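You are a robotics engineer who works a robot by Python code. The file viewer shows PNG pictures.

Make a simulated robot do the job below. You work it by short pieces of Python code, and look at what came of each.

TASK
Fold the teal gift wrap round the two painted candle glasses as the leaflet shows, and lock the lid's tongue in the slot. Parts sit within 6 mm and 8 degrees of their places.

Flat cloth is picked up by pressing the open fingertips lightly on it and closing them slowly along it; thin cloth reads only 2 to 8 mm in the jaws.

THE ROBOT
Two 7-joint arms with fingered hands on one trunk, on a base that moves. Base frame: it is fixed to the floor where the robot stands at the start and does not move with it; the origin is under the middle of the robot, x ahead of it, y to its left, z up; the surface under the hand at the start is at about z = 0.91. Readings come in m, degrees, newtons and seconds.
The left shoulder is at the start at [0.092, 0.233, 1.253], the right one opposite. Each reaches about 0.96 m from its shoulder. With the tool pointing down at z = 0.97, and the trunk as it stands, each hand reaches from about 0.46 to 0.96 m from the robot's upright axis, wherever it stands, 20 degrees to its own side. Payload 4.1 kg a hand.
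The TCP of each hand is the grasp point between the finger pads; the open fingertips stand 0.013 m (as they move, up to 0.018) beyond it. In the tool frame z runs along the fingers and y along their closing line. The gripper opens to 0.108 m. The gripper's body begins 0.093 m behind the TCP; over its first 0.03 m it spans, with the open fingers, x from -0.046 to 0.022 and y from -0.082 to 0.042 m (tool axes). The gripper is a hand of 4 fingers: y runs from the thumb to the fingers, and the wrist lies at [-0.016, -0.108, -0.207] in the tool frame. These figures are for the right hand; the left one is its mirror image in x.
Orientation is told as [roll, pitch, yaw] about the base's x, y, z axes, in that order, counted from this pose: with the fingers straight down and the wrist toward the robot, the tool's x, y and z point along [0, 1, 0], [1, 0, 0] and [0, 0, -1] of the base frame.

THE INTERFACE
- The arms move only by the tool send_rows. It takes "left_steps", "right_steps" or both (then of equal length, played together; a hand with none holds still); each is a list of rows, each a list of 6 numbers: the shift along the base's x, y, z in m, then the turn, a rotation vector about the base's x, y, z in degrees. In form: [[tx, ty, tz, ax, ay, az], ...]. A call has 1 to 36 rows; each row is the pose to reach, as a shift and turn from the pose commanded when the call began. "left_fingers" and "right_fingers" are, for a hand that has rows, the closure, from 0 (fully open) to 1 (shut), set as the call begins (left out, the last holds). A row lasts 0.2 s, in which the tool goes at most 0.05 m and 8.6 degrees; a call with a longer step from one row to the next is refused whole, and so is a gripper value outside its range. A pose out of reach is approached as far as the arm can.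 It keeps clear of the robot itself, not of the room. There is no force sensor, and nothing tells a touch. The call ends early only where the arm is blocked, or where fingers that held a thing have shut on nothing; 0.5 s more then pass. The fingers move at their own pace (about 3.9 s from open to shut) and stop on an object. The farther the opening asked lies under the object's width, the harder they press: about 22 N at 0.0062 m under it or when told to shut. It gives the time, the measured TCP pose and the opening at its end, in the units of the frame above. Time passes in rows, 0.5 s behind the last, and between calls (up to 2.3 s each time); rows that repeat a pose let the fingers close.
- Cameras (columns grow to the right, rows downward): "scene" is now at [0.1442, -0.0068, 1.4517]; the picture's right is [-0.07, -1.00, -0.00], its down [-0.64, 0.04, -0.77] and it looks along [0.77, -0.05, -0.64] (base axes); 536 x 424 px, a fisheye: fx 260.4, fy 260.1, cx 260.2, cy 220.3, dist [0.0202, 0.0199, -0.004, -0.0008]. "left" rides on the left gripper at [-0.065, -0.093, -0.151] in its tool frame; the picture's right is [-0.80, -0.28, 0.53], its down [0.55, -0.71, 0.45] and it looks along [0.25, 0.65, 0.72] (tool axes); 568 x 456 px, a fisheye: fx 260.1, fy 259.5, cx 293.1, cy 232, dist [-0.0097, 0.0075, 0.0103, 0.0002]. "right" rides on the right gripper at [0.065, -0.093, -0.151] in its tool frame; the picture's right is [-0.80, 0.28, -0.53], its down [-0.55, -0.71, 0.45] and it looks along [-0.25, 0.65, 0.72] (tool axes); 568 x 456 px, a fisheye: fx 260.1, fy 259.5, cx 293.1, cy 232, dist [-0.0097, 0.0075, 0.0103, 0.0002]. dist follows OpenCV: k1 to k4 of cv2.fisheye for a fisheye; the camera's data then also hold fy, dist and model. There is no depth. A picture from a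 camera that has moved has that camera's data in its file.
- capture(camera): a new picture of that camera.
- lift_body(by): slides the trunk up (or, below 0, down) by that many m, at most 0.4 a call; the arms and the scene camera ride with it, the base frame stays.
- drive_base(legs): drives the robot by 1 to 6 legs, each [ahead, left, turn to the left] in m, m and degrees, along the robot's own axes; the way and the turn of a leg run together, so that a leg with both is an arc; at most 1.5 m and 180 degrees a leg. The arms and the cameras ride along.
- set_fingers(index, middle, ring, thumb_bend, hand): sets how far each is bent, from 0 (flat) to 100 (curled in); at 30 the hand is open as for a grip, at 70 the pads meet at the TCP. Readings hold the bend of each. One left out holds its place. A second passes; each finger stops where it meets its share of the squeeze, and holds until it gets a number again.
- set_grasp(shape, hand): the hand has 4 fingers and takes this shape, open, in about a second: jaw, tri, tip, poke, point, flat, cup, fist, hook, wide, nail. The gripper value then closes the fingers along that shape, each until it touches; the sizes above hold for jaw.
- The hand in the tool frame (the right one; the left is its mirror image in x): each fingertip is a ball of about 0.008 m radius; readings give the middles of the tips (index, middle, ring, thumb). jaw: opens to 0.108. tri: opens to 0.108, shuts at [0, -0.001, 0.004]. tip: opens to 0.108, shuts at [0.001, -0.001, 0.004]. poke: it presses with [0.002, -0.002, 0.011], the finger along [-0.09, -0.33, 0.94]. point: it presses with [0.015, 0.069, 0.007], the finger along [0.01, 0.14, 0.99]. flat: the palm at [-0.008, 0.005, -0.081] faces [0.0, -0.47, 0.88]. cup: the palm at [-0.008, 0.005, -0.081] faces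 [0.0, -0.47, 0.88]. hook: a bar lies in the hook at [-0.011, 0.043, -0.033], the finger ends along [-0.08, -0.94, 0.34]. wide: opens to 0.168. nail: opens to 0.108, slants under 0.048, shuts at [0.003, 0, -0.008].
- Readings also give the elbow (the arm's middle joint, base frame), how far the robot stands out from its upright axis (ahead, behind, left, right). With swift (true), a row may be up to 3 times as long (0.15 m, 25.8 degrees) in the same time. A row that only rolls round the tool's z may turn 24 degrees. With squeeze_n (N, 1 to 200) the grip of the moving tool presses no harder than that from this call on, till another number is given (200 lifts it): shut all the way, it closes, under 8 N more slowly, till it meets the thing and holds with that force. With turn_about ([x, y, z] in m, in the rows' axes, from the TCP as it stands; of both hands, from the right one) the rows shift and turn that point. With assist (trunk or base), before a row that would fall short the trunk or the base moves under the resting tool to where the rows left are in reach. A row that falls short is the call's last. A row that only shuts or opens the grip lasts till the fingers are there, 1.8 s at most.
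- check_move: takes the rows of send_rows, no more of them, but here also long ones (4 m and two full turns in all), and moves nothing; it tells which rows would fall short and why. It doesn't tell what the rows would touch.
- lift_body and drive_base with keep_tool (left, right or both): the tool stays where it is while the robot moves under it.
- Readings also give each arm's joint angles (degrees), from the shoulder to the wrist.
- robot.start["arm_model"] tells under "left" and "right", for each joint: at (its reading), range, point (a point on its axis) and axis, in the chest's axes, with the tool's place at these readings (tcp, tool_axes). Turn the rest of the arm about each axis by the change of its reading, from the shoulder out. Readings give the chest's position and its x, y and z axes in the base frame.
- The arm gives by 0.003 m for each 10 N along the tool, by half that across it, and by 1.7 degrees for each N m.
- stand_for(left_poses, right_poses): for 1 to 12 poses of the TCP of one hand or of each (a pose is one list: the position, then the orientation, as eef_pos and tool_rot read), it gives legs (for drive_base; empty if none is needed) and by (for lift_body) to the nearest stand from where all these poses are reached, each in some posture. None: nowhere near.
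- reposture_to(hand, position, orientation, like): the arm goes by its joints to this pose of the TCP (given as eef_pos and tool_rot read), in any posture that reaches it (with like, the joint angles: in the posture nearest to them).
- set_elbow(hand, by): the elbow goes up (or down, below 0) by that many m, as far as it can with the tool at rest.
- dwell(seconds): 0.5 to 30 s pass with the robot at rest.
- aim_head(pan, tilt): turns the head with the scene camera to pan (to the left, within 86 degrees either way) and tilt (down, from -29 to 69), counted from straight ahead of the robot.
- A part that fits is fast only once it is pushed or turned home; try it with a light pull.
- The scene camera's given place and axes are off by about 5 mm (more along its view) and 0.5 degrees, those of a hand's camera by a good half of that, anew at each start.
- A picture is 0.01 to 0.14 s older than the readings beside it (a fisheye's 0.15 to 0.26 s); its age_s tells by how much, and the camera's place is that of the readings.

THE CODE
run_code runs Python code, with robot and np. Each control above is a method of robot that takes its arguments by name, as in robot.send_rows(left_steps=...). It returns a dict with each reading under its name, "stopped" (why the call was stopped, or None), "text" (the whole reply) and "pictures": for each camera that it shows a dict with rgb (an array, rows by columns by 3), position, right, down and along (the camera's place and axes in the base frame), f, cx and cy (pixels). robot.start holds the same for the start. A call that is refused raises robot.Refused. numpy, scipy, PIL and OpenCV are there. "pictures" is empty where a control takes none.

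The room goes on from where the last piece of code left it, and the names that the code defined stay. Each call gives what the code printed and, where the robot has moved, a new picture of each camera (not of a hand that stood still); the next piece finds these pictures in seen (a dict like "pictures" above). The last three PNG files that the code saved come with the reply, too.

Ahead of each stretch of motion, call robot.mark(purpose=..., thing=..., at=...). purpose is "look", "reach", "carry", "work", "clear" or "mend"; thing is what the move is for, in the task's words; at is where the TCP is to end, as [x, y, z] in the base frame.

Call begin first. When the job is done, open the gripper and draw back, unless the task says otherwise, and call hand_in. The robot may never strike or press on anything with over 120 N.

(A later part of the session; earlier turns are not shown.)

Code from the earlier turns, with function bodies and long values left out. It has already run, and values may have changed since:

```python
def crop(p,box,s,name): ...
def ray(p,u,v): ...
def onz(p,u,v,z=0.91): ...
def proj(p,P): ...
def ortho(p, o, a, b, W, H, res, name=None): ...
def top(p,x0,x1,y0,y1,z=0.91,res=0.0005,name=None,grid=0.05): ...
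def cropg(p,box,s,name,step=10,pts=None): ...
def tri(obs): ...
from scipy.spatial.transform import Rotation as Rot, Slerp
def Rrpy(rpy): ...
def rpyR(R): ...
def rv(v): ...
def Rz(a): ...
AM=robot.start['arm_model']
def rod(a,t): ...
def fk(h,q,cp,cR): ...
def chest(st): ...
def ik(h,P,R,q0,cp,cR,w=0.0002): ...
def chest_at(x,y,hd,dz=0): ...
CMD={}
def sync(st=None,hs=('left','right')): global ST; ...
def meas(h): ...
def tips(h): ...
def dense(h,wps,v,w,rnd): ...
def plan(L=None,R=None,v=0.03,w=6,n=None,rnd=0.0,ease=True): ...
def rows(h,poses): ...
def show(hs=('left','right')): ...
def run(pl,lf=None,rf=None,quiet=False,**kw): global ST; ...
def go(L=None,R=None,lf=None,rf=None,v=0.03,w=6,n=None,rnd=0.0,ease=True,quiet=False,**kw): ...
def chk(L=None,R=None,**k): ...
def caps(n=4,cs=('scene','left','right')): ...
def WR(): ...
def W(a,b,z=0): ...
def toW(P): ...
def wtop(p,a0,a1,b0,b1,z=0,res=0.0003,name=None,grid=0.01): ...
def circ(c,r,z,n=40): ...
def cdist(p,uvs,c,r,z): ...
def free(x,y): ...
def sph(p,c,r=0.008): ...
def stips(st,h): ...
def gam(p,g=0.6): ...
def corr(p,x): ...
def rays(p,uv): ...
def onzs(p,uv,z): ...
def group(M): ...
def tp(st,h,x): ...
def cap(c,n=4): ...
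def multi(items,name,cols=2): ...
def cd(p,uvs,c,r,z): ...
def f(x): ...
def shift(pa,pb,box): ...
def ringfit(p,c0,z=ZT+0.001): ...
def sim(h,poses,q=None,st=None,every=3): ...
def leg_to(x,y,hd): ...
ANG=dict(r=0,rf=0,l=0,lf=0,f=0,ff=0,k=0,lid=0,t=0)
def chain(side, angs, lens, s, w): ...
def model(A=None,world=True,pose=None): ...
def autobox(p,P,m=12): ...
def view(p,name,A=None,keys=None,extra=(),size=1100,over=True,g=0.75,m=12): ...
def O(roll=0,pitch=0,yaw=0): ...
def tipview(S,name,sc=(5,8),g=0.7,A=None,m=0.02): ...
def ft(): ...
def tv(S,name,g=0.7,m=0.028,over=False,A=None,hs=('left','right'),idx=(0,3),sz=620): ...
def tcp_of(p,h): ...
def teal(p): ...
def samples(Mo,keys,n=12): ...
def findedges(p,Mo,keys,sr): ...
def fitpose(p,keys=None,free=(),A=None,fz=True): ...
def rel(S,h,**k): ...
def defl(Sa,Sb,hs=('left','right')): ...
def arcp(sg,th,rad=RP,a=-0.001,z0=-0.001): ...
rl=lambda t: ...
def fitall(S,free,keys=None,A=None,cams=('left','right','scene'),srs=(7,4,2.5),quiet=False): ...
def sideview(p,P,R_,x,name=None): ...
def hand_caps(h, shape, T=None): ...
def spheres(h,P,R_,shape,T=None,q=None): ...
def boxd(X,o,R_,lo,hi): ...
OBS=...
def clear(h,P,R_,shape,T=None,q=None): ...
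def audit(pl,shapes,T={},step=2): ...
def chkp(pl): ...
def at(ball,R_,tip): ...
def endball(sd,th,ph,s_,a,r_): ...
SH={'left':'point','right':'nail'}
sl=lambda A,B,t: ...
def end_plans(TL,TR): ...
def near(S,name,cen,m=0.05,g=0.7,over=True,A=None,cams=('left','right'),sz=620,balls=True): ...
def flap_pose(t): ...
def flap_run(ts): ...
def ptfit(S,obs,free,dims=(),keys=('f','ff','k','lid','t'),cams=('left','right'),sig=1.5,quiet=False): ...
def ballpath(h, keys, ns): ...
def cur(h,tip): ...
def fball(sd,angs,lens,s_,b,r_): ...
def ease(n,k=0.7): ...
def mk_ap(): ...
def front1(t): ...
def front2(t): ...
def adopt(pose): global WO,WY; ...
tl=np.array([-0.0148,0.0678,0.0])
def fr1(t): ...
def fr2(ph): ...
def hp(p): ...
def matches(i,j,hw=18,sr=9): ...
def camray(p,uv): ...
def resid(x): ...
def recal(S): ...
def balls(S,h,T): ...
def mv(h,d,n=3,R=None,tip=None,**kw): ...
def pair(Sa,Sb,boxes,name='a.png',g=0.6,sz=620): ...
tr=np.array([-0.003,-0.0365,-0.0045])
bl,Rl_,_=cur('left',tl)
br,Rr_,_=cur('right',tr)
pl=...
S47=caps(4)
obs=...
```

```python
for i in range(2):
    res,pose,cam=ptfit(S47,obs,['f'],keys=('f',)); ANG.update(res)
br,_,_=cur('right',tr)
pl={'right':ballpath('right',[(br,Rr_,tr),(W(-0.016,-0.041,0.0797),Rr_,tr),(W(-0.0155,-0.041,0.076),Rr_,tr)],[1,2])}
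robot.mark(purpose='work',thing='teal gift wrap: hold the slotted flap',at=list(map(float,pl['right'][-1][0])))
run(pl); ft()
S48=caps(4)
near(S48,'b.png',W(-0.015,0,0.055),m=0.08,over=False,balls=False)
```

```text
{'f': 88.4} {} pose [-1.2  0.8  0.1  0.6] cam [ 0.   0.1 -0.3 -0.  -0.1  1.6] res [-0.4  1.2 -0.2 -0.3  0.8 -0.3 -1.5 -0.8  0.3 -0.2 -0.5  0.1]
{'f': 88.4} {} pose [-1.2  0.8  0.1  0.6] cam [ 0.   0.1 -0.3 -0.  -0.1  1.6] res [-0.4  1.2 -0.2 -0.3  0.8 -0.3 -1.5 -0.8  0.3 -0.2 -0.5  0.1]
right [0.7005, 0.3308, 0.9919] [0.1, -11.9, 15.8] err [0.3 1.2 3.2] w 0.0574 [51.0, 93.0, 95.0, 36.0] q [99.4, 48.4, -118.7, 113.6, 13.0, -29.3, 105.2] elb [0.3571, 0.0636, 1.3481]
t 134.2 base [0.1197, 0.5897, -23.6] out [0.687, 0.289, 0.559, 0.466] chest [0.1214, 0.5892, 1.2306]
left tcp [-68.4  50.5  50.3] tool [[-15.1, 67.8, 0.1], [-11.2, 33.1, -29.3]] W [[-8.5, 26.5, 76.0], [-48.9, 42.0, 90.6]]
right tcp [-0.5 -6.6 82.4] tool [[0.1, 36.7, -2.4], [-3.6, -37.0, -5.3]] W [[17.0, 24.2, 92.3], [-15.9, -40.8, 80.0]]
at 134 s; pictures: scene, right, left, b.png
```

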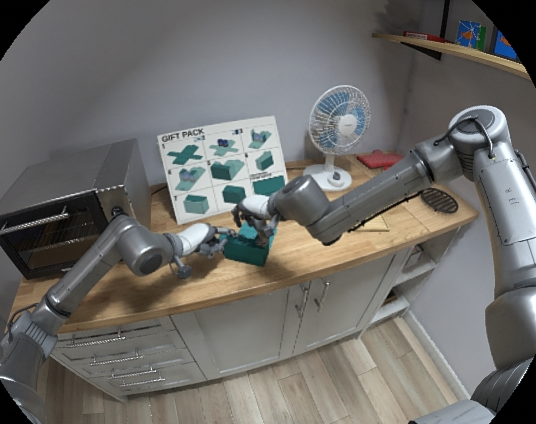

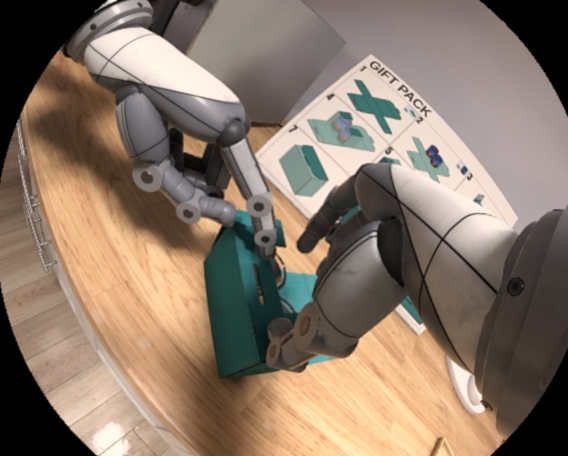

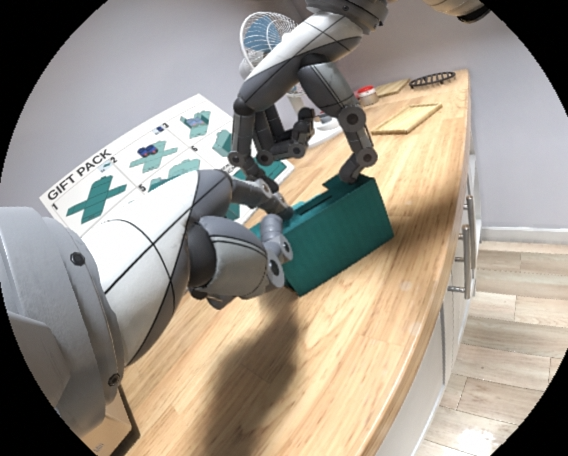

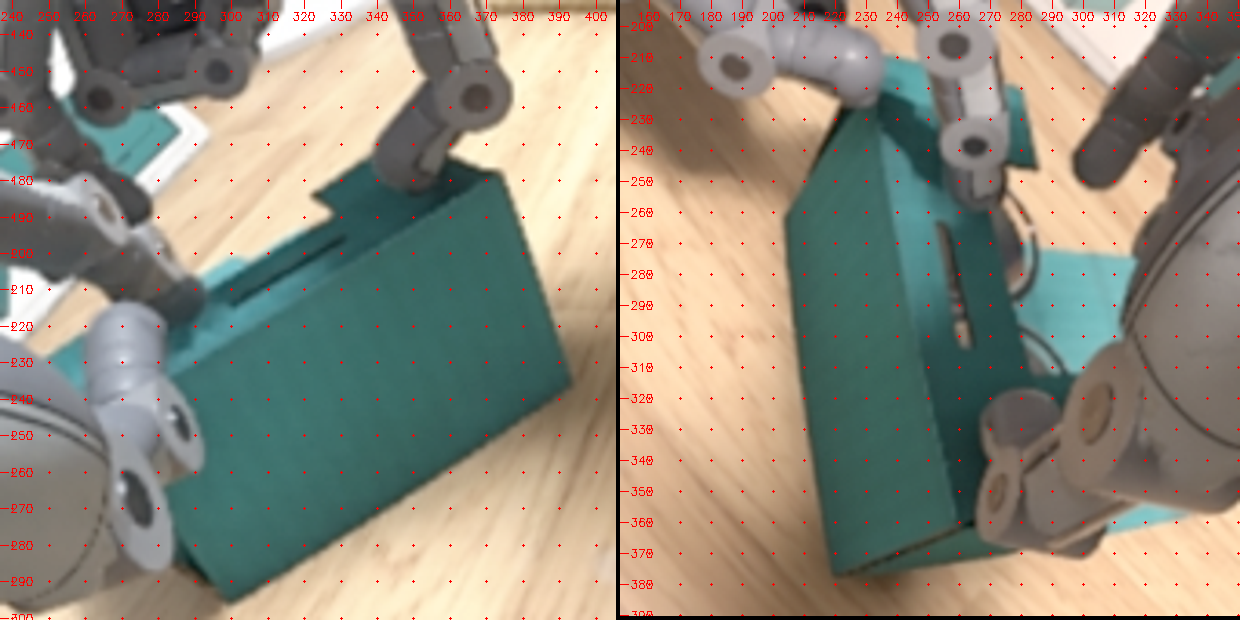

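```python
adopt(pose*0.5)
R2=Rrpy([-13,-20,-39]); bl,Rl_,_=cur('left',tl)
ks=[(bl,Rl_,tl),(bl+[0,0,0.004],Rl_,tl),(W(-0.009,0.032,0.085),sl(Rl_,R2,0.12),tl),(W(-0.009,0.048,0.088),sl(Rl_,R2,0.38),tl),(W(-0.008,0.068,0.086),sl(Rl_,R2,0.66),tl),(W(-0.007,0.084,0.078),sl(Rl_,R2,0.9),tl),(W(-0.006,0.089,0.066),R2,tl),(W(-0.006,0.088,0.059),R2,tl),(W(-0.006,0.086,0.057),R2,tl)]
pl={'left':ballpath('left',ks,[1]*8)}
audit(pl,SH,step=1)
if chkp(pl):
    robot.mark(purpose='reach',thing='teal gift wrap: left end wall',at=list(map(float,pl['left'][-1][0])))
    run(pl); ft()
    S49=caps(4)
    near(S49,'a.png',W(-0.01,0.02,0.055),m=0.085)
    near(S49,'b.png',W(-0.01,0.02,0.055),m=0.085,over=False,balls=False)
```

```text
{'l:counter': (50, 'i_tip', 7), 'l:counter2': (51, 'curl', 7), 'l:mw': (14, 'wrist', 0), 'l:glass': (14, 'i_tip', 0), 'hands': (14, 'i_tip', 'i_tip', 0)}
left q end [  28.   44.  -25.  116. -143.   58. -143.] max err 0.0
['every row is in reach']
left [0.7208, 0.4531, 0.9418] [-13.2, -20.1, -38.8] err [-0.6  0.7  1.6] w 0.1037 [28.0, 99.0, 100.0, 99.0] q [27.9, 44.1, -25.2, 115.7, -143.5, 57.5, -143.4] elb [0.5534, 0.9236, 1.0054]
t 136.4 base [0.1197, 0.5897, -23.6] out [0.688, 0.289, 0.564, 0.465] chest [0.1212, 0.5885, 1.2317]
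left tcp [-70.5  94.9  32.3] tool [[-14.5, 67.3, 0.8], [-11.2, 33.1, -29.3]] W [[-7.1, 86.4, 57.8], [-49.8, 92.6, 72.9]]
right tcp [ 0.4 -5.8 82.5] tool [[0.1, 36.7, -2.4], [-2.4, -35.9, -4.0]] W [[18.1, 24.9, 92.3], [-15.6, -38.2, 79.1]]
at 136 s; pictures: scene, left, a.png, b.png
```

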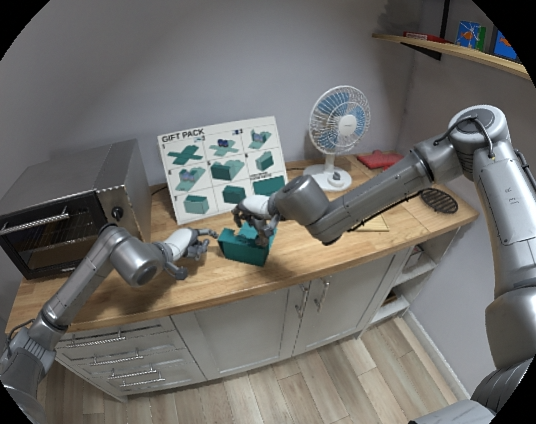

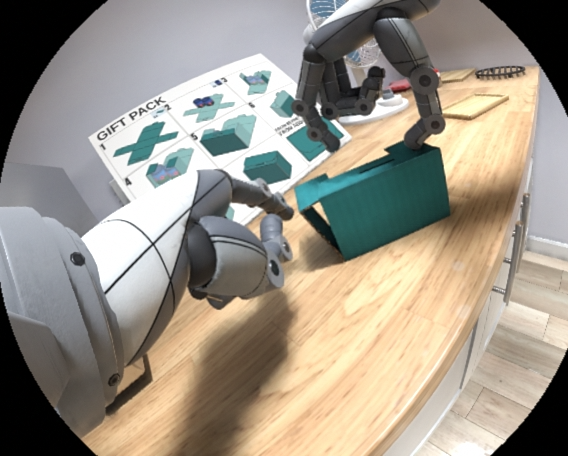

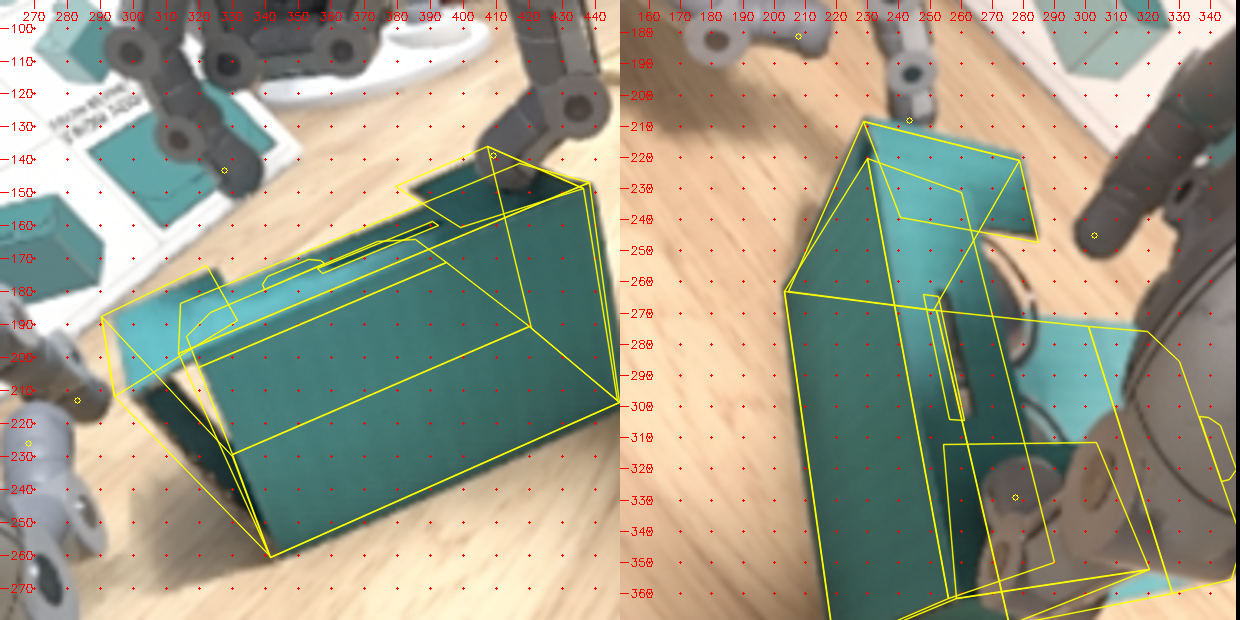

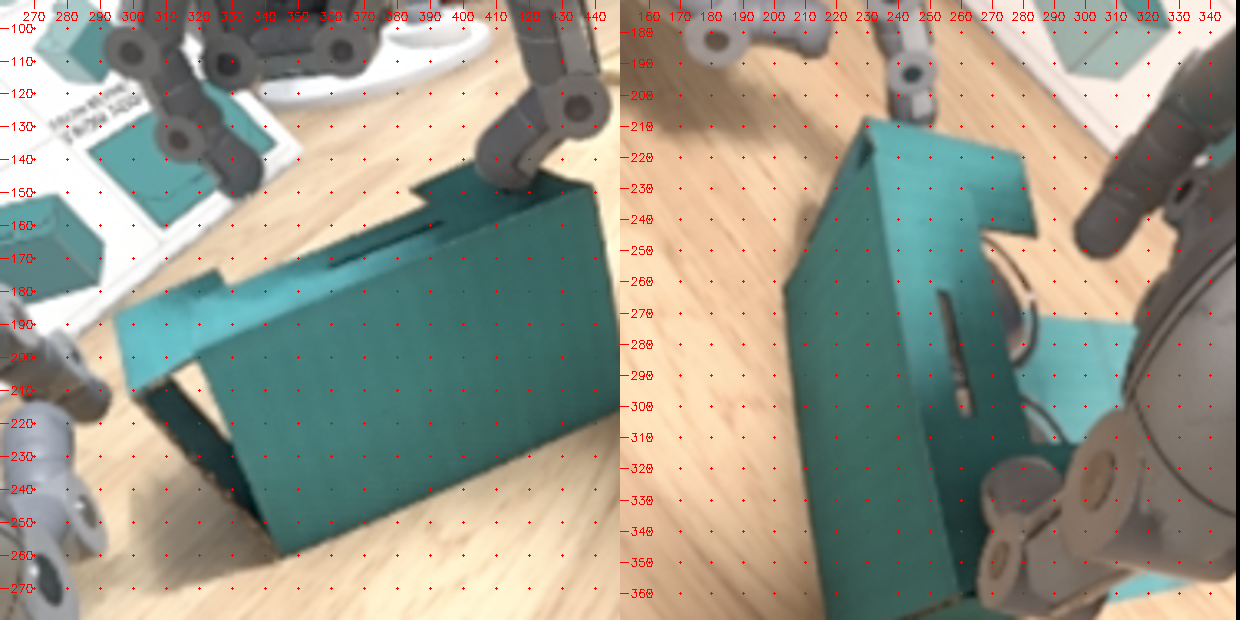

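```python
bl,Rl_,_=cur('left',tl); tg=W(-0.006,0.0635,0.058)
pl={'left':[at(bl+(tg-bl)*t,Rl_,tl) for t in ease(6)]}
robot.mark(purpose='work',thing='teal gift wrap: square the left end wall',at=list(map(float,pl['left'][-1][0])))
run(pl); ft()
S50=caps(4); ANG.update(l=90,lf=90,f=89.5,ff=91)
near(S50,'a.png',W(-0.01,0.01,0.05),m=0.085)
near(S50,'b.png',W(-0.01,0.01,0.05),m=0.085,over=False,balls=False)
```

```text
left [0.7056, 0.4362, 0.9417] [-13.1, -20.0, -38.6] err [-0.1 -0.   0.5] w 0.1037 [28.0, 99.0, 100.0, 99.0] q [28.6, 41.6, -26.4, 117.5, -146.8, 60.5, -141.1] elb [0.5541, 0.9059, 0.9972]
t 138.1 base [0.1197, 0.5897, -23.6] out [0.688, 0.289, 0.549, 0.464] chest [0.1214, 0.5887, 1.2317]
left tcp [-69.7  72.2  32.2] tool [[-13.6, 66.5, 0.5], [-11.2, 33.1, -29.3]] W [[-7.1, 64.8, 57.4], [-48.9, 69.9, 72.7]]
right tcp [ 0.6 -5.4 82.8] tool [[0.1, 36.7, -2.4], [-3.3, -37.0, -4.0]] W [[18.2, 25.3, 92.6], [-15.2, -39.1, 79.2]]
at 138 s; pictures: scene, left, a.png, b.png
```

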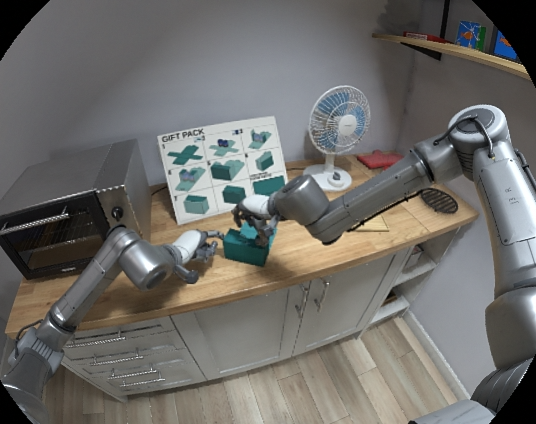

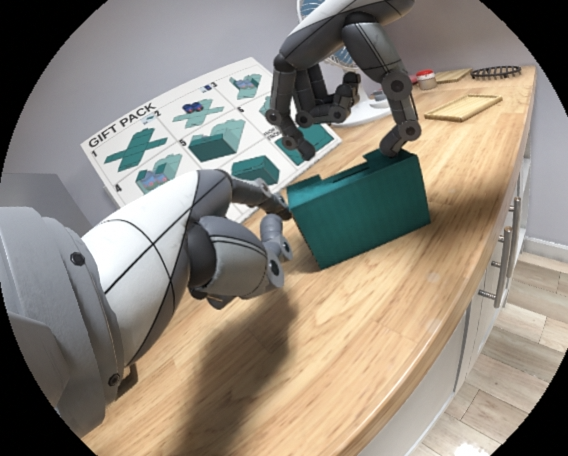

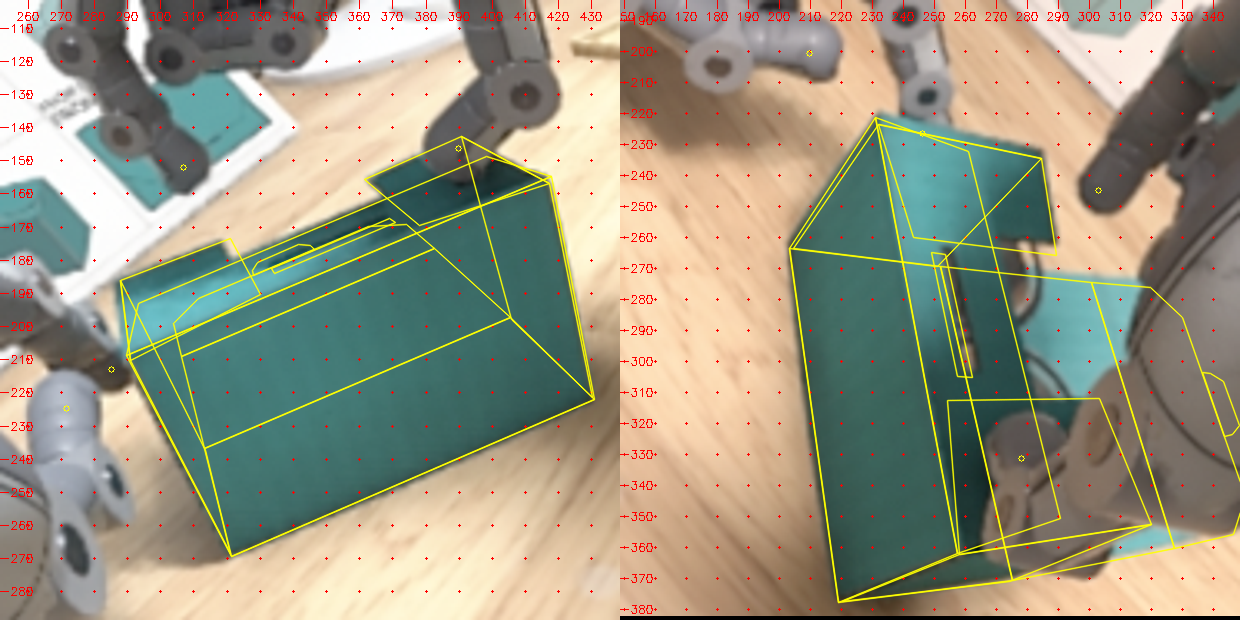

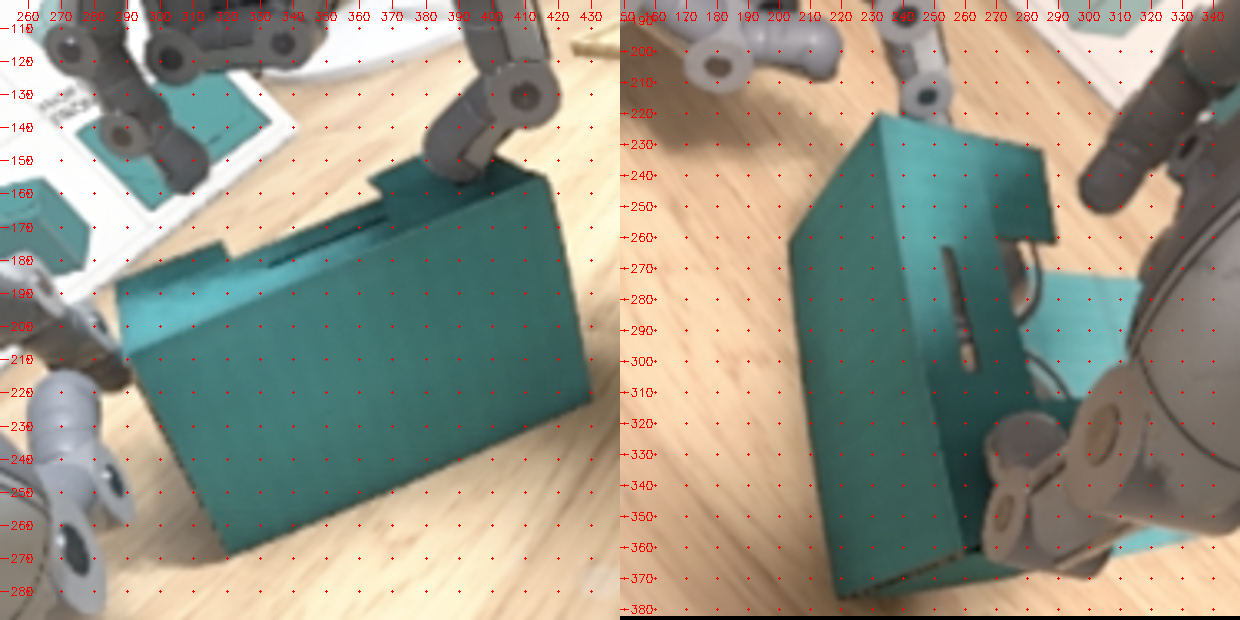

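```python
def pairclear(PL,PR,shR,T=None):
    ql=sim('left',[CMD['left'],PL,PL])[-1][0]
    path=[(CMD['right'][0]*(1-t)+PR[0]*t,sl(CMD['right'][1],PR[1],t)) for t in np.linspace(0,1,8)]
    s_=sim('right',path); qr=s_[-1][0]
    ol,A,Na=clear('left',*PL,'point',None,ql); orr,B,Nb=clear('right',*PR,shR,T,qr)
    D=np.linalg.norm(A[:,None,:3]-B[None,:,:3],axis=2)-A[:,3:]-B[:,3]; a,b=np.unravel_index(D.argmin(),D.shape)
    return (round(D.min()*1000),Na[a],Nb[b]),'mw',ol['mw'],{k:v for k,v in orr.items() if v[0]<30},qr.round(0),round(s_[-1][1],3)
print(robot.start['arm_model']['right']['range'] if 'range' in robot.start['arm_model']['right'] else AM['right'].keys())
tp=np.array([0.0148,0.0678,0])
cand={'pinch':((W(0.151,0,0.001),O(0,0,90)),'nail'),'bend0':((W(0.133,0,0.012),O(0,-5,0)),'tip'),'bend12':((W(0.133,0,0.012),O(0,-5,12)),'tip'),'bend12up':((W(0.122,0,0.06),O(0,-5,12)),'tip'),
 'lid60':(at(W(-0.008,0,0.08),O(0,-18,60),tp),'point'),'lid80':(at(W(-0.008,0,0.08),O(0,-18,80),tp),'point')}
for rpy in([-13,-20,-39],[-15,-12,-42],[-15,-12,-48]):
    R3=Rrpy(rpy); PL=at(W(-0.02,0.049,0.076),R3,tl); print(rpy,'finger',(WR().T@R3@np.array([-0.01,0.14,0.99])).round(2),'cam',(toW(PL[0]+R3@np.array([-0.065,-0.093,-0.151]))*1000).round())
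    for k,(PR,sh) in cand.items():
        try: print('  ',k,pairclear(PL,PR,sh))
        except Exception as e: print('  ',k,'ERR',repr(e))
```

```text
[[-66.0, 170.0], [-23.0, 147.0], [-147.0, 147.0], [2.0, 144.0], [-164.0, 164.0], [-115.0, 115.0], [-172.0, 172.0]]
[-13, -20, -39] finger [ 0.48 -0.19 -0.86] cam [-223.   16.  170.]
   pinch ((142, 'i_tip', 'palm'), 'mw', (64, 'wrist'), {'counter': (-4, 'i_tip'), 'counter2': (7, 'i_mid')}, array([  94.,   27., -139.,   52.,   19.,   38.,   90.]), np.float64(0.0))
   bend0 ((59, 'i_prox', 'cam'), 'mw', (64, 'wrist'), {'counter': (4, 't_tip'), 'counter2': (17, 't_mid')}, array([  97.,   27., -117.,   87.,   55.,  -60.,  121.]), np.float64(0.0))
   bend12 ((53, 'i_prox', 'cam'), 'mw', (64, 'wrist'), {'counter': (4, 't_tip'), 'counter2': (17, 't_mid')}, array([  98.,   30., -120.,   90.,   49.,  -51.,  116.]), np.float64(0.0))
   bend12up ((82, 'palm', 'cam'), 'mw', (64, 'wrist'), {}, array([ 104.,   33., -120.,   95.,   53.,  -52.,  116.]), np.float64(0.0))
   lid60 ((70, 'i_tip', 'i_tip'), 'mw', (64, 'wrist'), {'glass': (9, 'i_tip')}, array([  87.,   58., -114.,  122.,   -5.,  -36.,  108.]), np.float64(0.0))
   lid80 ((71, 'i_tip', 'i_tip'), 'mw', (64, 'wrist'), {'glass': (9, 'i_tip')}, array([  82.,   61., -107.,  110.,   -6.,   -5.,   94.]), np.float64(0.0))
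[-15, -12, -42] finger [ 0.34 -0.25 -0.9 ] cam [-210.   33.  198.]
   pinch ((142, 'i_tip', 'palm'), 'mw', (27, 'wrist'), {'counter': (-4, 'i_tip'), 'counter2': (7, 'i_mid')}, array([  94.,   27., -139.,   52.,   19.,   38.,   90.]), np.float64(0.0))
   bend0 ((53, 'i_prox', 'cam'), 'mw', (27, 'wrist'), {'counter': (4, 't_tip'), 'counter2': (17, 't_mid')}, array([  97.,   27., -117.,   87.,   55.,  -60.,  121.]), np.float64(0.0))
   bend12 ((48, 'i_prox', 'cam'), 'mw', (27, 'wrist'), {'counter': (4, 't_tip'), 'counter2': (17, 't_mid')}, array([  98.,   30., -120.,   90.,   49.,  -51.,  116.]), np.float64(0.0))
   bend12up ((72, 'palm', 'cam'), 'mw', (27, 'wrist'), {}, array([ 104.,   33., -120.,   95.,   53.,  -52.,  116.]), np.float64(0.0))
   lid60 ((70, 'i_tip', 'i_tip'), 'mw', (27, 'wrist'), {'glass': (9, 'i_tip')}, array([  87.,   58., -114.,  122.,   -5.,  -36.,  108.]), np.float64(0.0))
   lid80 ((71, 'i_tip', 'i_tip'), 'mw', (27, 'wrist'), {'glass': (9, 'i_tip')}, array([  82.,   61., -107.,  110.,   -6.,   -5.,   94.]), np.float64(0.0))
[-15, -12, -48] finger [ 0.32 -0.29 -0.9 ] cam [-211.   53.  198.]
   pinch ((142, 'i_tip', 'palm'), 'mw', (5, 'wrist'), {'counter': (-4, 'i_tip'), 'counter2': (7, 'i_mid')}, array([  94.,   27., -139.,   52.,   19.,   38.,   90.]), np.float64(0.0))
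   bend0 ((52, 'i_prox', 'cam'), 'mw', (5, 'wrist'), {'counter': (4, 't_tip'), 'counter2': (17, 't_mid')}, array([  97.,   27., -117.,   87.,   55.,  -60.,  121.]), np.float64(0.0))
   bend12 ((48, 'i_prox', 'cam'), 'mw', (5, 'wrist'), {'counter': (4, 't_tip'), 'counter2': (17, 't_mid')}, array([  98.,   30., -120.,   90.,   49.,  -51.,  116.]), np.float64(0.0))
   bend12up ((72, 'palm', 'cam'), 'mw', (5, 'wrist'), {}, array([ 104.,   33., -120.,   95.,   53.,  -52.,  116.]), np.float64(0.0))
   lid60 ((70, 'i_tip', 'i_tip'), 'mw', (5, 'wrist'), {'glass': (9, 'i_tip')}, array([  87.,   58., -114.,  122.,   -5.,  -36.,  108.]), np.float64(0.0))
   lid80 ((71, 'i_tip', 'i_tip'), 'mw', (5, 'wrist'), {'glass': (9, 'i_tip')}, array([  82.,   61., -107.,  110.,   -6.,   -5.,   94.]), np.float64(0.0))
at 138 s; pictures: none, as the robot has not moved
```

```python
R3=Rrpy([-15,-15,-40]); bl,Rl_,_=cur('left',tl)
pts=[(-6,66.5,61,0.05),(-8,68,72,0.3),(-12,63,82,0.6),(-17,53,84,0.9),(-19.5,49,81,1)]
ks=[(bl,Rl_,tl)]+[(W(a/1e3,b/1e3,z/1e3),sl(Rl_,R3,t),tl) for a,b,z,t in pts]
pl={'left':ballpath('left',ks,[1]*5)}
audit(pl,SH,step=1)
if chkp(pl):
    robot.mark(purpose='reach',thing='teal gift wrap: corner of the slotted flap',at=list(map(float,pl['left'][-1][0])))
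    run(pl); ft()
    S51=caps(4)
    near(S51,'a.png',W(-0.015,0.04,0.065),m=0.05)
    near(S51,'b.png',W(-0.015,0.04,0.065),m=0.05,over=False,balls=False)
```

```text
{'l:counter': (53, 'i_tip', 0), 'l:counter2': (55, 'curl', 0), 'l:mw': (37, 'wrist', 1), 'l:glass': (9, 'i_tip', 0), 'hands': (34, 'i_tip', 'i_tip', 3)}
left q end [  33.   42.  -26.  119. -139.   68. -140.] max err 0.0
['every row is in reach']
left [0.6834, 0.4373, 0.9707] [-14.9, -15.3, -39.9] err [-1.8  0.3  1.4] w 0.1037 [28.0, 99.0, 100.0, 99.0] q [32.3, 42.4, -25.2, 119.4, -139.4, 67.7, -140.0] elb [0.5744, 0.9019, 1.0117]
t 139.6 base [0.1197, 0.5897, -23.6] out [0.688, 0.289, 0.548, 0.464] chest [0.1229, 0.5905, 1.2319]
left tcp [-86.4  57.6  61.2] tool [[-14.9, 67.3, 0.4], [-11.2, 33.1, -29.3]] W [[-21.5, 47.8, 82.3], [-62.5, 56.0, 100.0]]
right tcp [ 1.9 -6.5 84. ] tool [[0.1, 36.7, -2.4], [-3.3, -37.0, -4.0]] W [[19.6, 24.2, 93.8], [-13.8, -40.2, 80.4]]
at 140 s; pictures: scene, left, a.png, b.png
```

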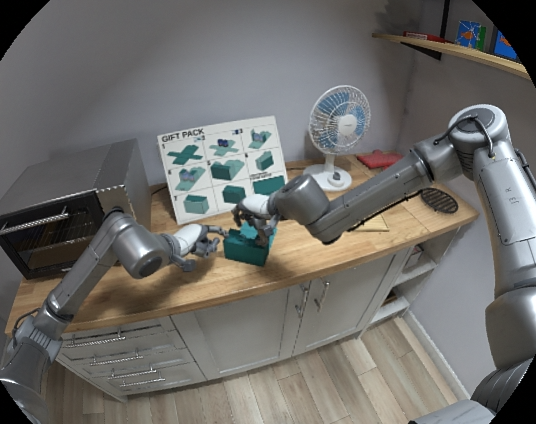

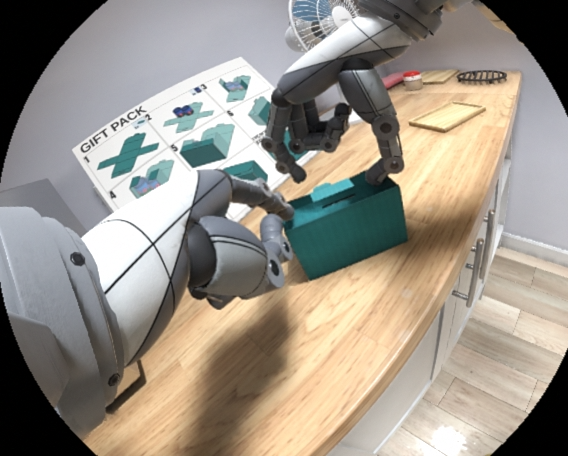

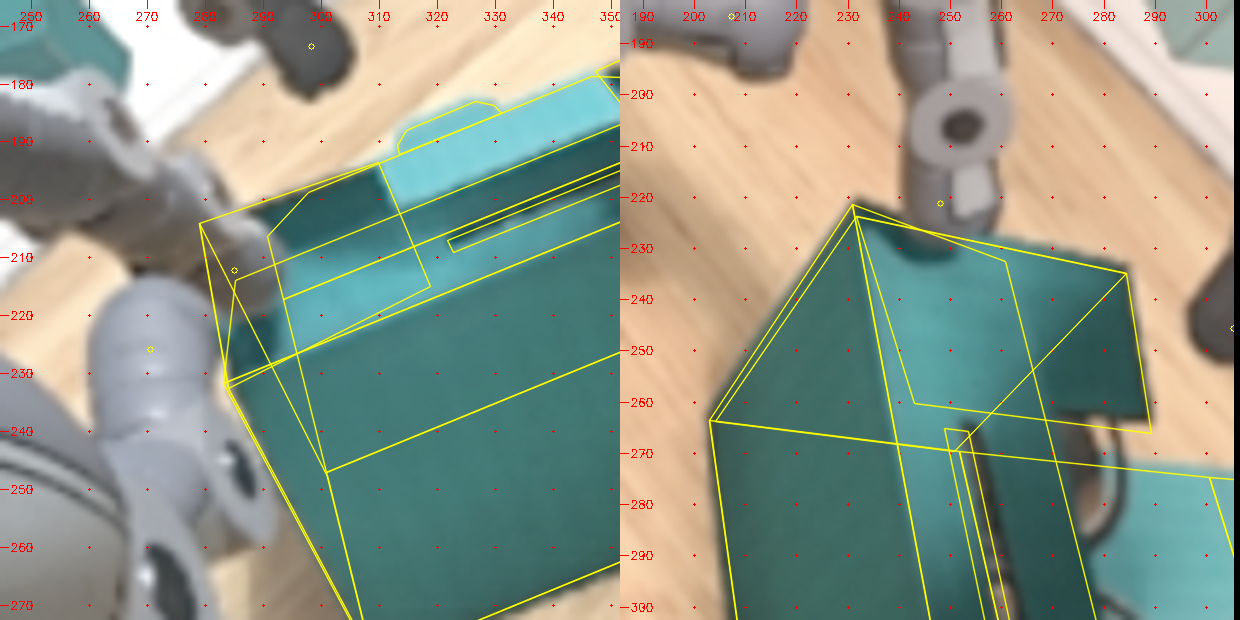

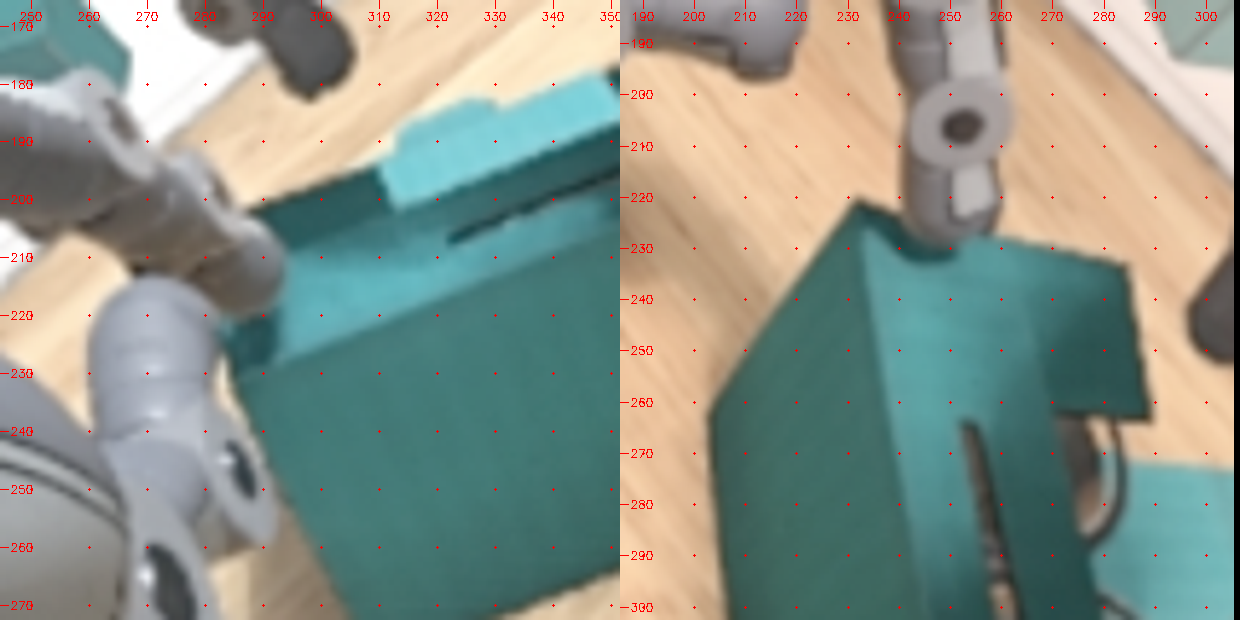

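```python
bl,Rl_,_=cur('left',tl); tg=W(-0.0185,0.050,0.0705)
robot.mark(purpose='work',thing='teal gift wrap: hold the slotted flap',at=list(map(float,at(tg,Rl_,tl)[0])))
br,Rr_,_=cur('right',tr)
pL=[at(W(-0.0187,0.0498,0.0775),Rl_,tl),at(W(-0.0185,0.05,0.0735),Rl_,tl)]+[at(tg,Rl_,tl)]*4
pR=[CMD['right']]*3+[at(br+[0,0,dz],Rr_,tr) for dz in(0.002,0.005,0.009)]
run({'left':pL,'right':pR}); ft()
S52=caps(4)
near(S52,'a.png',W(-0.015,0.0,0.06),m=0.075)
near(S52,'b.png',W(-0.015,0.0,0.06),m=0.075,over=False,balls=False)
```

```text
left [0.6851, 0.4381, 0.9627] [-15.2, -15.7, -39.8] err [-1.6  1.   3.9] w 0.0 [27.0, 99.0, 100.0, 99.0] q [31.3, 42.5, -25.5, 118.9, -140.0, 65.7, -140.5] elb [0.568, 0.9064, 1.0038]
right [0.7019, 0.3313, 0.9984] [0.1, -12.2, 15.9] err [1.7 1.7 0.7] w 0.0586 [51.0, 93.0, 95.0, 39.0] q [100.1, 48.7, -118.7, 114.1, 13.7, -29.2, 104.8] elb [0.3573, 0.0637, 1.3506]
t 141.3 base [0.1197, 0.5897, -23.6] out [0.687, 0.289, 0.55, 0.467] chest [0.1228, 0.5902, 1.2318]
left tcp [-85.7  59.3  53.2] tool [[-15.3, 69.2, -1.7], [-11.2, 33.1, -29.3]] W [[-19.7, 49.9, 77.4], [-62.1, 57.9, 92.2]]
right tcp [ 0.7 -5.7 88.9] tool [[0.1, 36.7, -2.4], [-2.5, -37.7, -4.3]] W [[18.3, 25.0, 99.0], [-16.0, -39.6, 85.1]]
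at 141 s; pictures: scene, right, left, a.png, b.png
```

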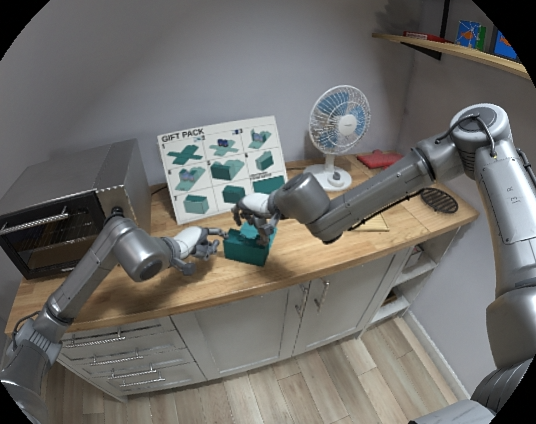

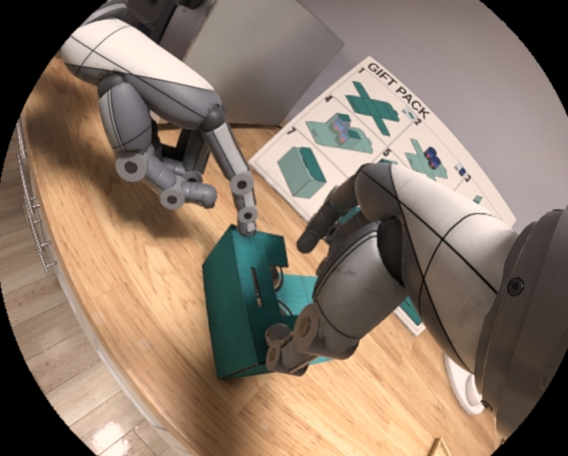

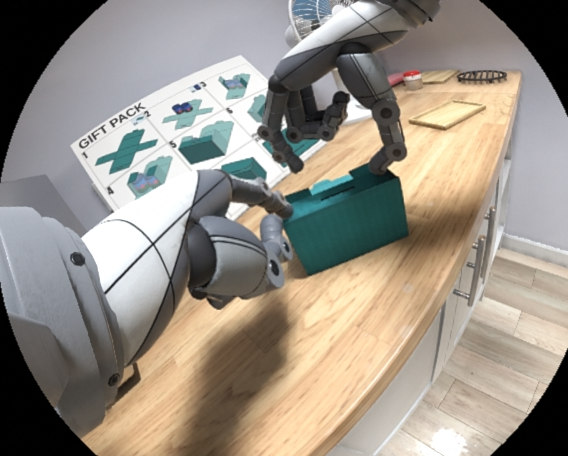

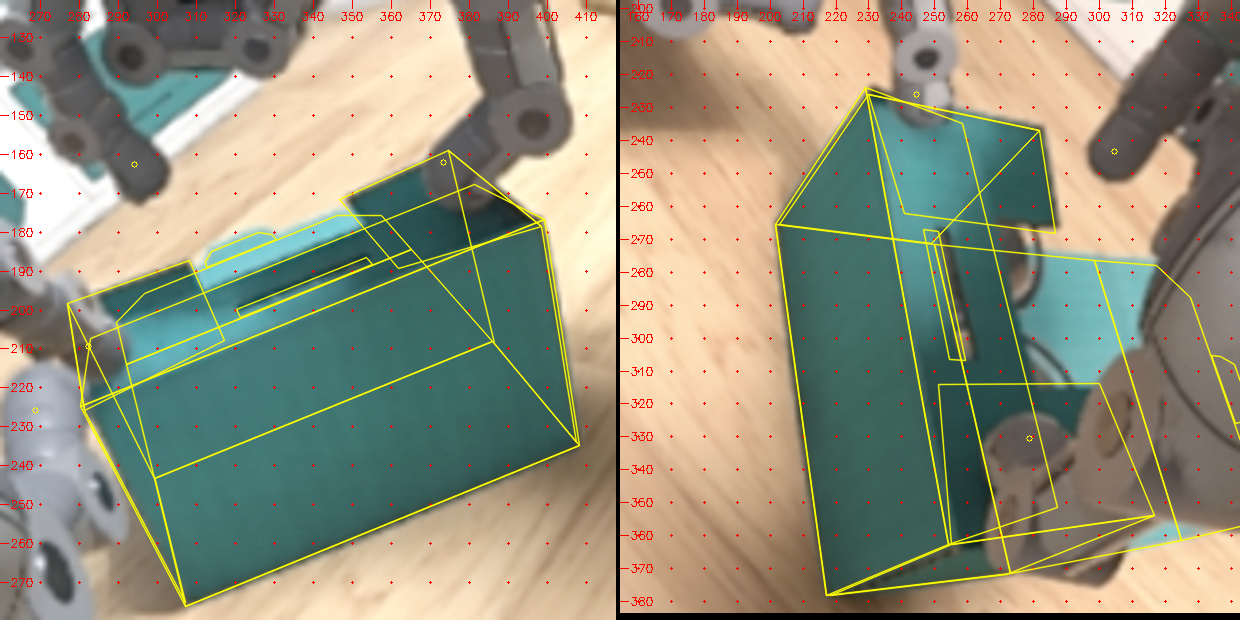

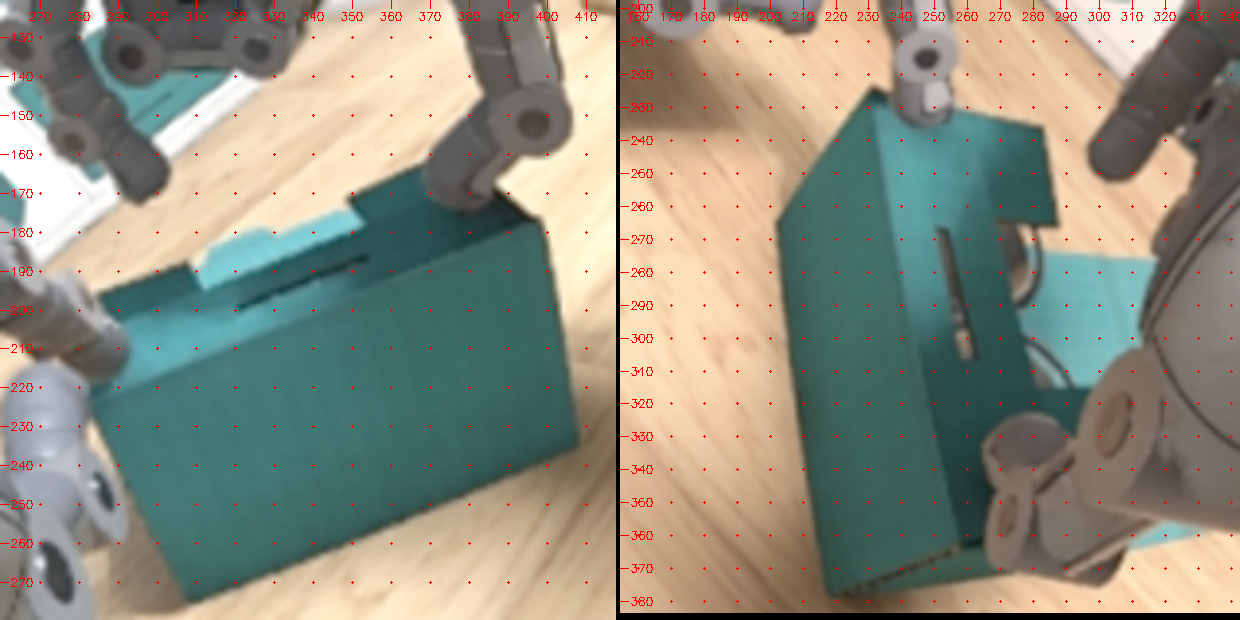

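```python
from scipy.interpolate import CubicSpline, PchipInterpolator
def spl(h,keys,n,k=0.7,tip=None):
    tip=np.zeros(3) if tip is None else np.array(tip)
    b0,R0_,_=cur(h,tip); P=np.array([b0]+[x[0] for x in keys]); Rs=Rot.from_matrix([R0_]+[x[1] for x in keys])
    d=np.maximum(np.linalg.norm(np.diff(P,axis=0),axis=1),(Rs[1:]*Rs[:-1].inv()).magnitude()*0.15); T=np.r_[0,np.cumsum(d)]/d.sum()
    cs=CubicSpline(T,P,bc_type='natural'); s_=Slerp(T,Rs)
    return [at(cs(t),s_(min(t,T[-1])).as_matrix(),tip) for t in ease(n,k)]
def steps(pl):
    for h in pl:
        ps=[CMD[h]]+pl[h]; print(h,'max step mm',round(max(np.linalg.norm(b[0]-a[0]) for a,b in zip(ps,ps[1:]))*1000,1),'deg',round(max(np.degrees(Rot.from_matrix(b[1]@a[1].T).magnitude()) for a,b in zip(ps,ps[1:])),1))
pl={'right':spl('right',[(W(0.035,-0.004,0.099),O(0,-9,68)),(W(0.095,-0.001,0.083),O(0,-4,80)),(W(0.140,0,0.045),O(0,-1,88)),(W(0.151,0,0.013),O(0,0,90))],11)}
audit(pl,SH,step=1); steps(pl)
print([ (toW(p+R_@tr)*1000).round().tolist() for p,R_ in pl['right']])
if chkp(pl):
    robot.mark(purpose='reach',thing="teal gift wrap: lid's tongue",at=list(map(float,W(0.151,0,0.0))))
    run(pl,rf=0.70); ft()
    S53=caps(4)
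    near(S53,'a.png',W(0.145,0.0,0.008),m=0.05,cams=('right','scene'))
    near(S53,'b.png',W(0.145,0.0,0.008),m=0.05,over=False,balls=False,cams=('right','scene'))
```

```text
{'r:counter': (8, 'i_tip', 10), 'r:counter2': (19, 'i_mid', 10), 'r:glass': (24, 't_tip', 0), 'hands': (43, 'i_tip', 'i_tip', 0)}
right q end [  96.   27. -141.   54.   22.   38.   88.] max err 0.0
right max step mm 25.6 deg 4.9
[[-7.0, -41.0, 89.0], [7.0, -40.0, 94.0], [27.0, -39.0, 98.0], [50.0, -38.0, 97.0], [76.0, -38.0, 91.0], [101.0, -38.0, 81.0], [123.0, -37.0, 67.0], [139.0, -37.0, 53.0], [147.0, -37.0, 38.0], [152.0, -37.0, 25.0], [154.0, -36.0, 17.0]]
['every row is in reach']
right [0.8156, 0.2319, 0.9215] [0.2, -0.1, 46.0] err [ 1.8  1.1 -1. ] w 0.0334 [66.0, 93.0, 95.0, 29.0] q [93.1, 28.6, -132.8, 50.5, 9.1, 38.5, 95.1] elb [0.4391, 0.1411, 1.2698]
t 143.9 base [0.1197, 0.5897, -23.6] out [0.842, 0.289, 0.55, 0.359] chest [0.1225, 0.5896, 1.2325]
left tcp [-82.4  59.3  53.1] tool [[-15.0, 68.3, -0.5], [-11.2, 33.1, -29.3]] W [[-17.0, 49.8, 76.1], [-58.9, 58.0, 92.2]]
right tcp [151.5   2.1  12. ] tool [[0.4, 24.1, -7.8], [-0.5, -24.8, -9.4]] W [[151.1, 26.1, 19.8], [152.1, -22.8, 21.4]]
at 144 s; pictures: scene, right, left, a.png, b.png
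```

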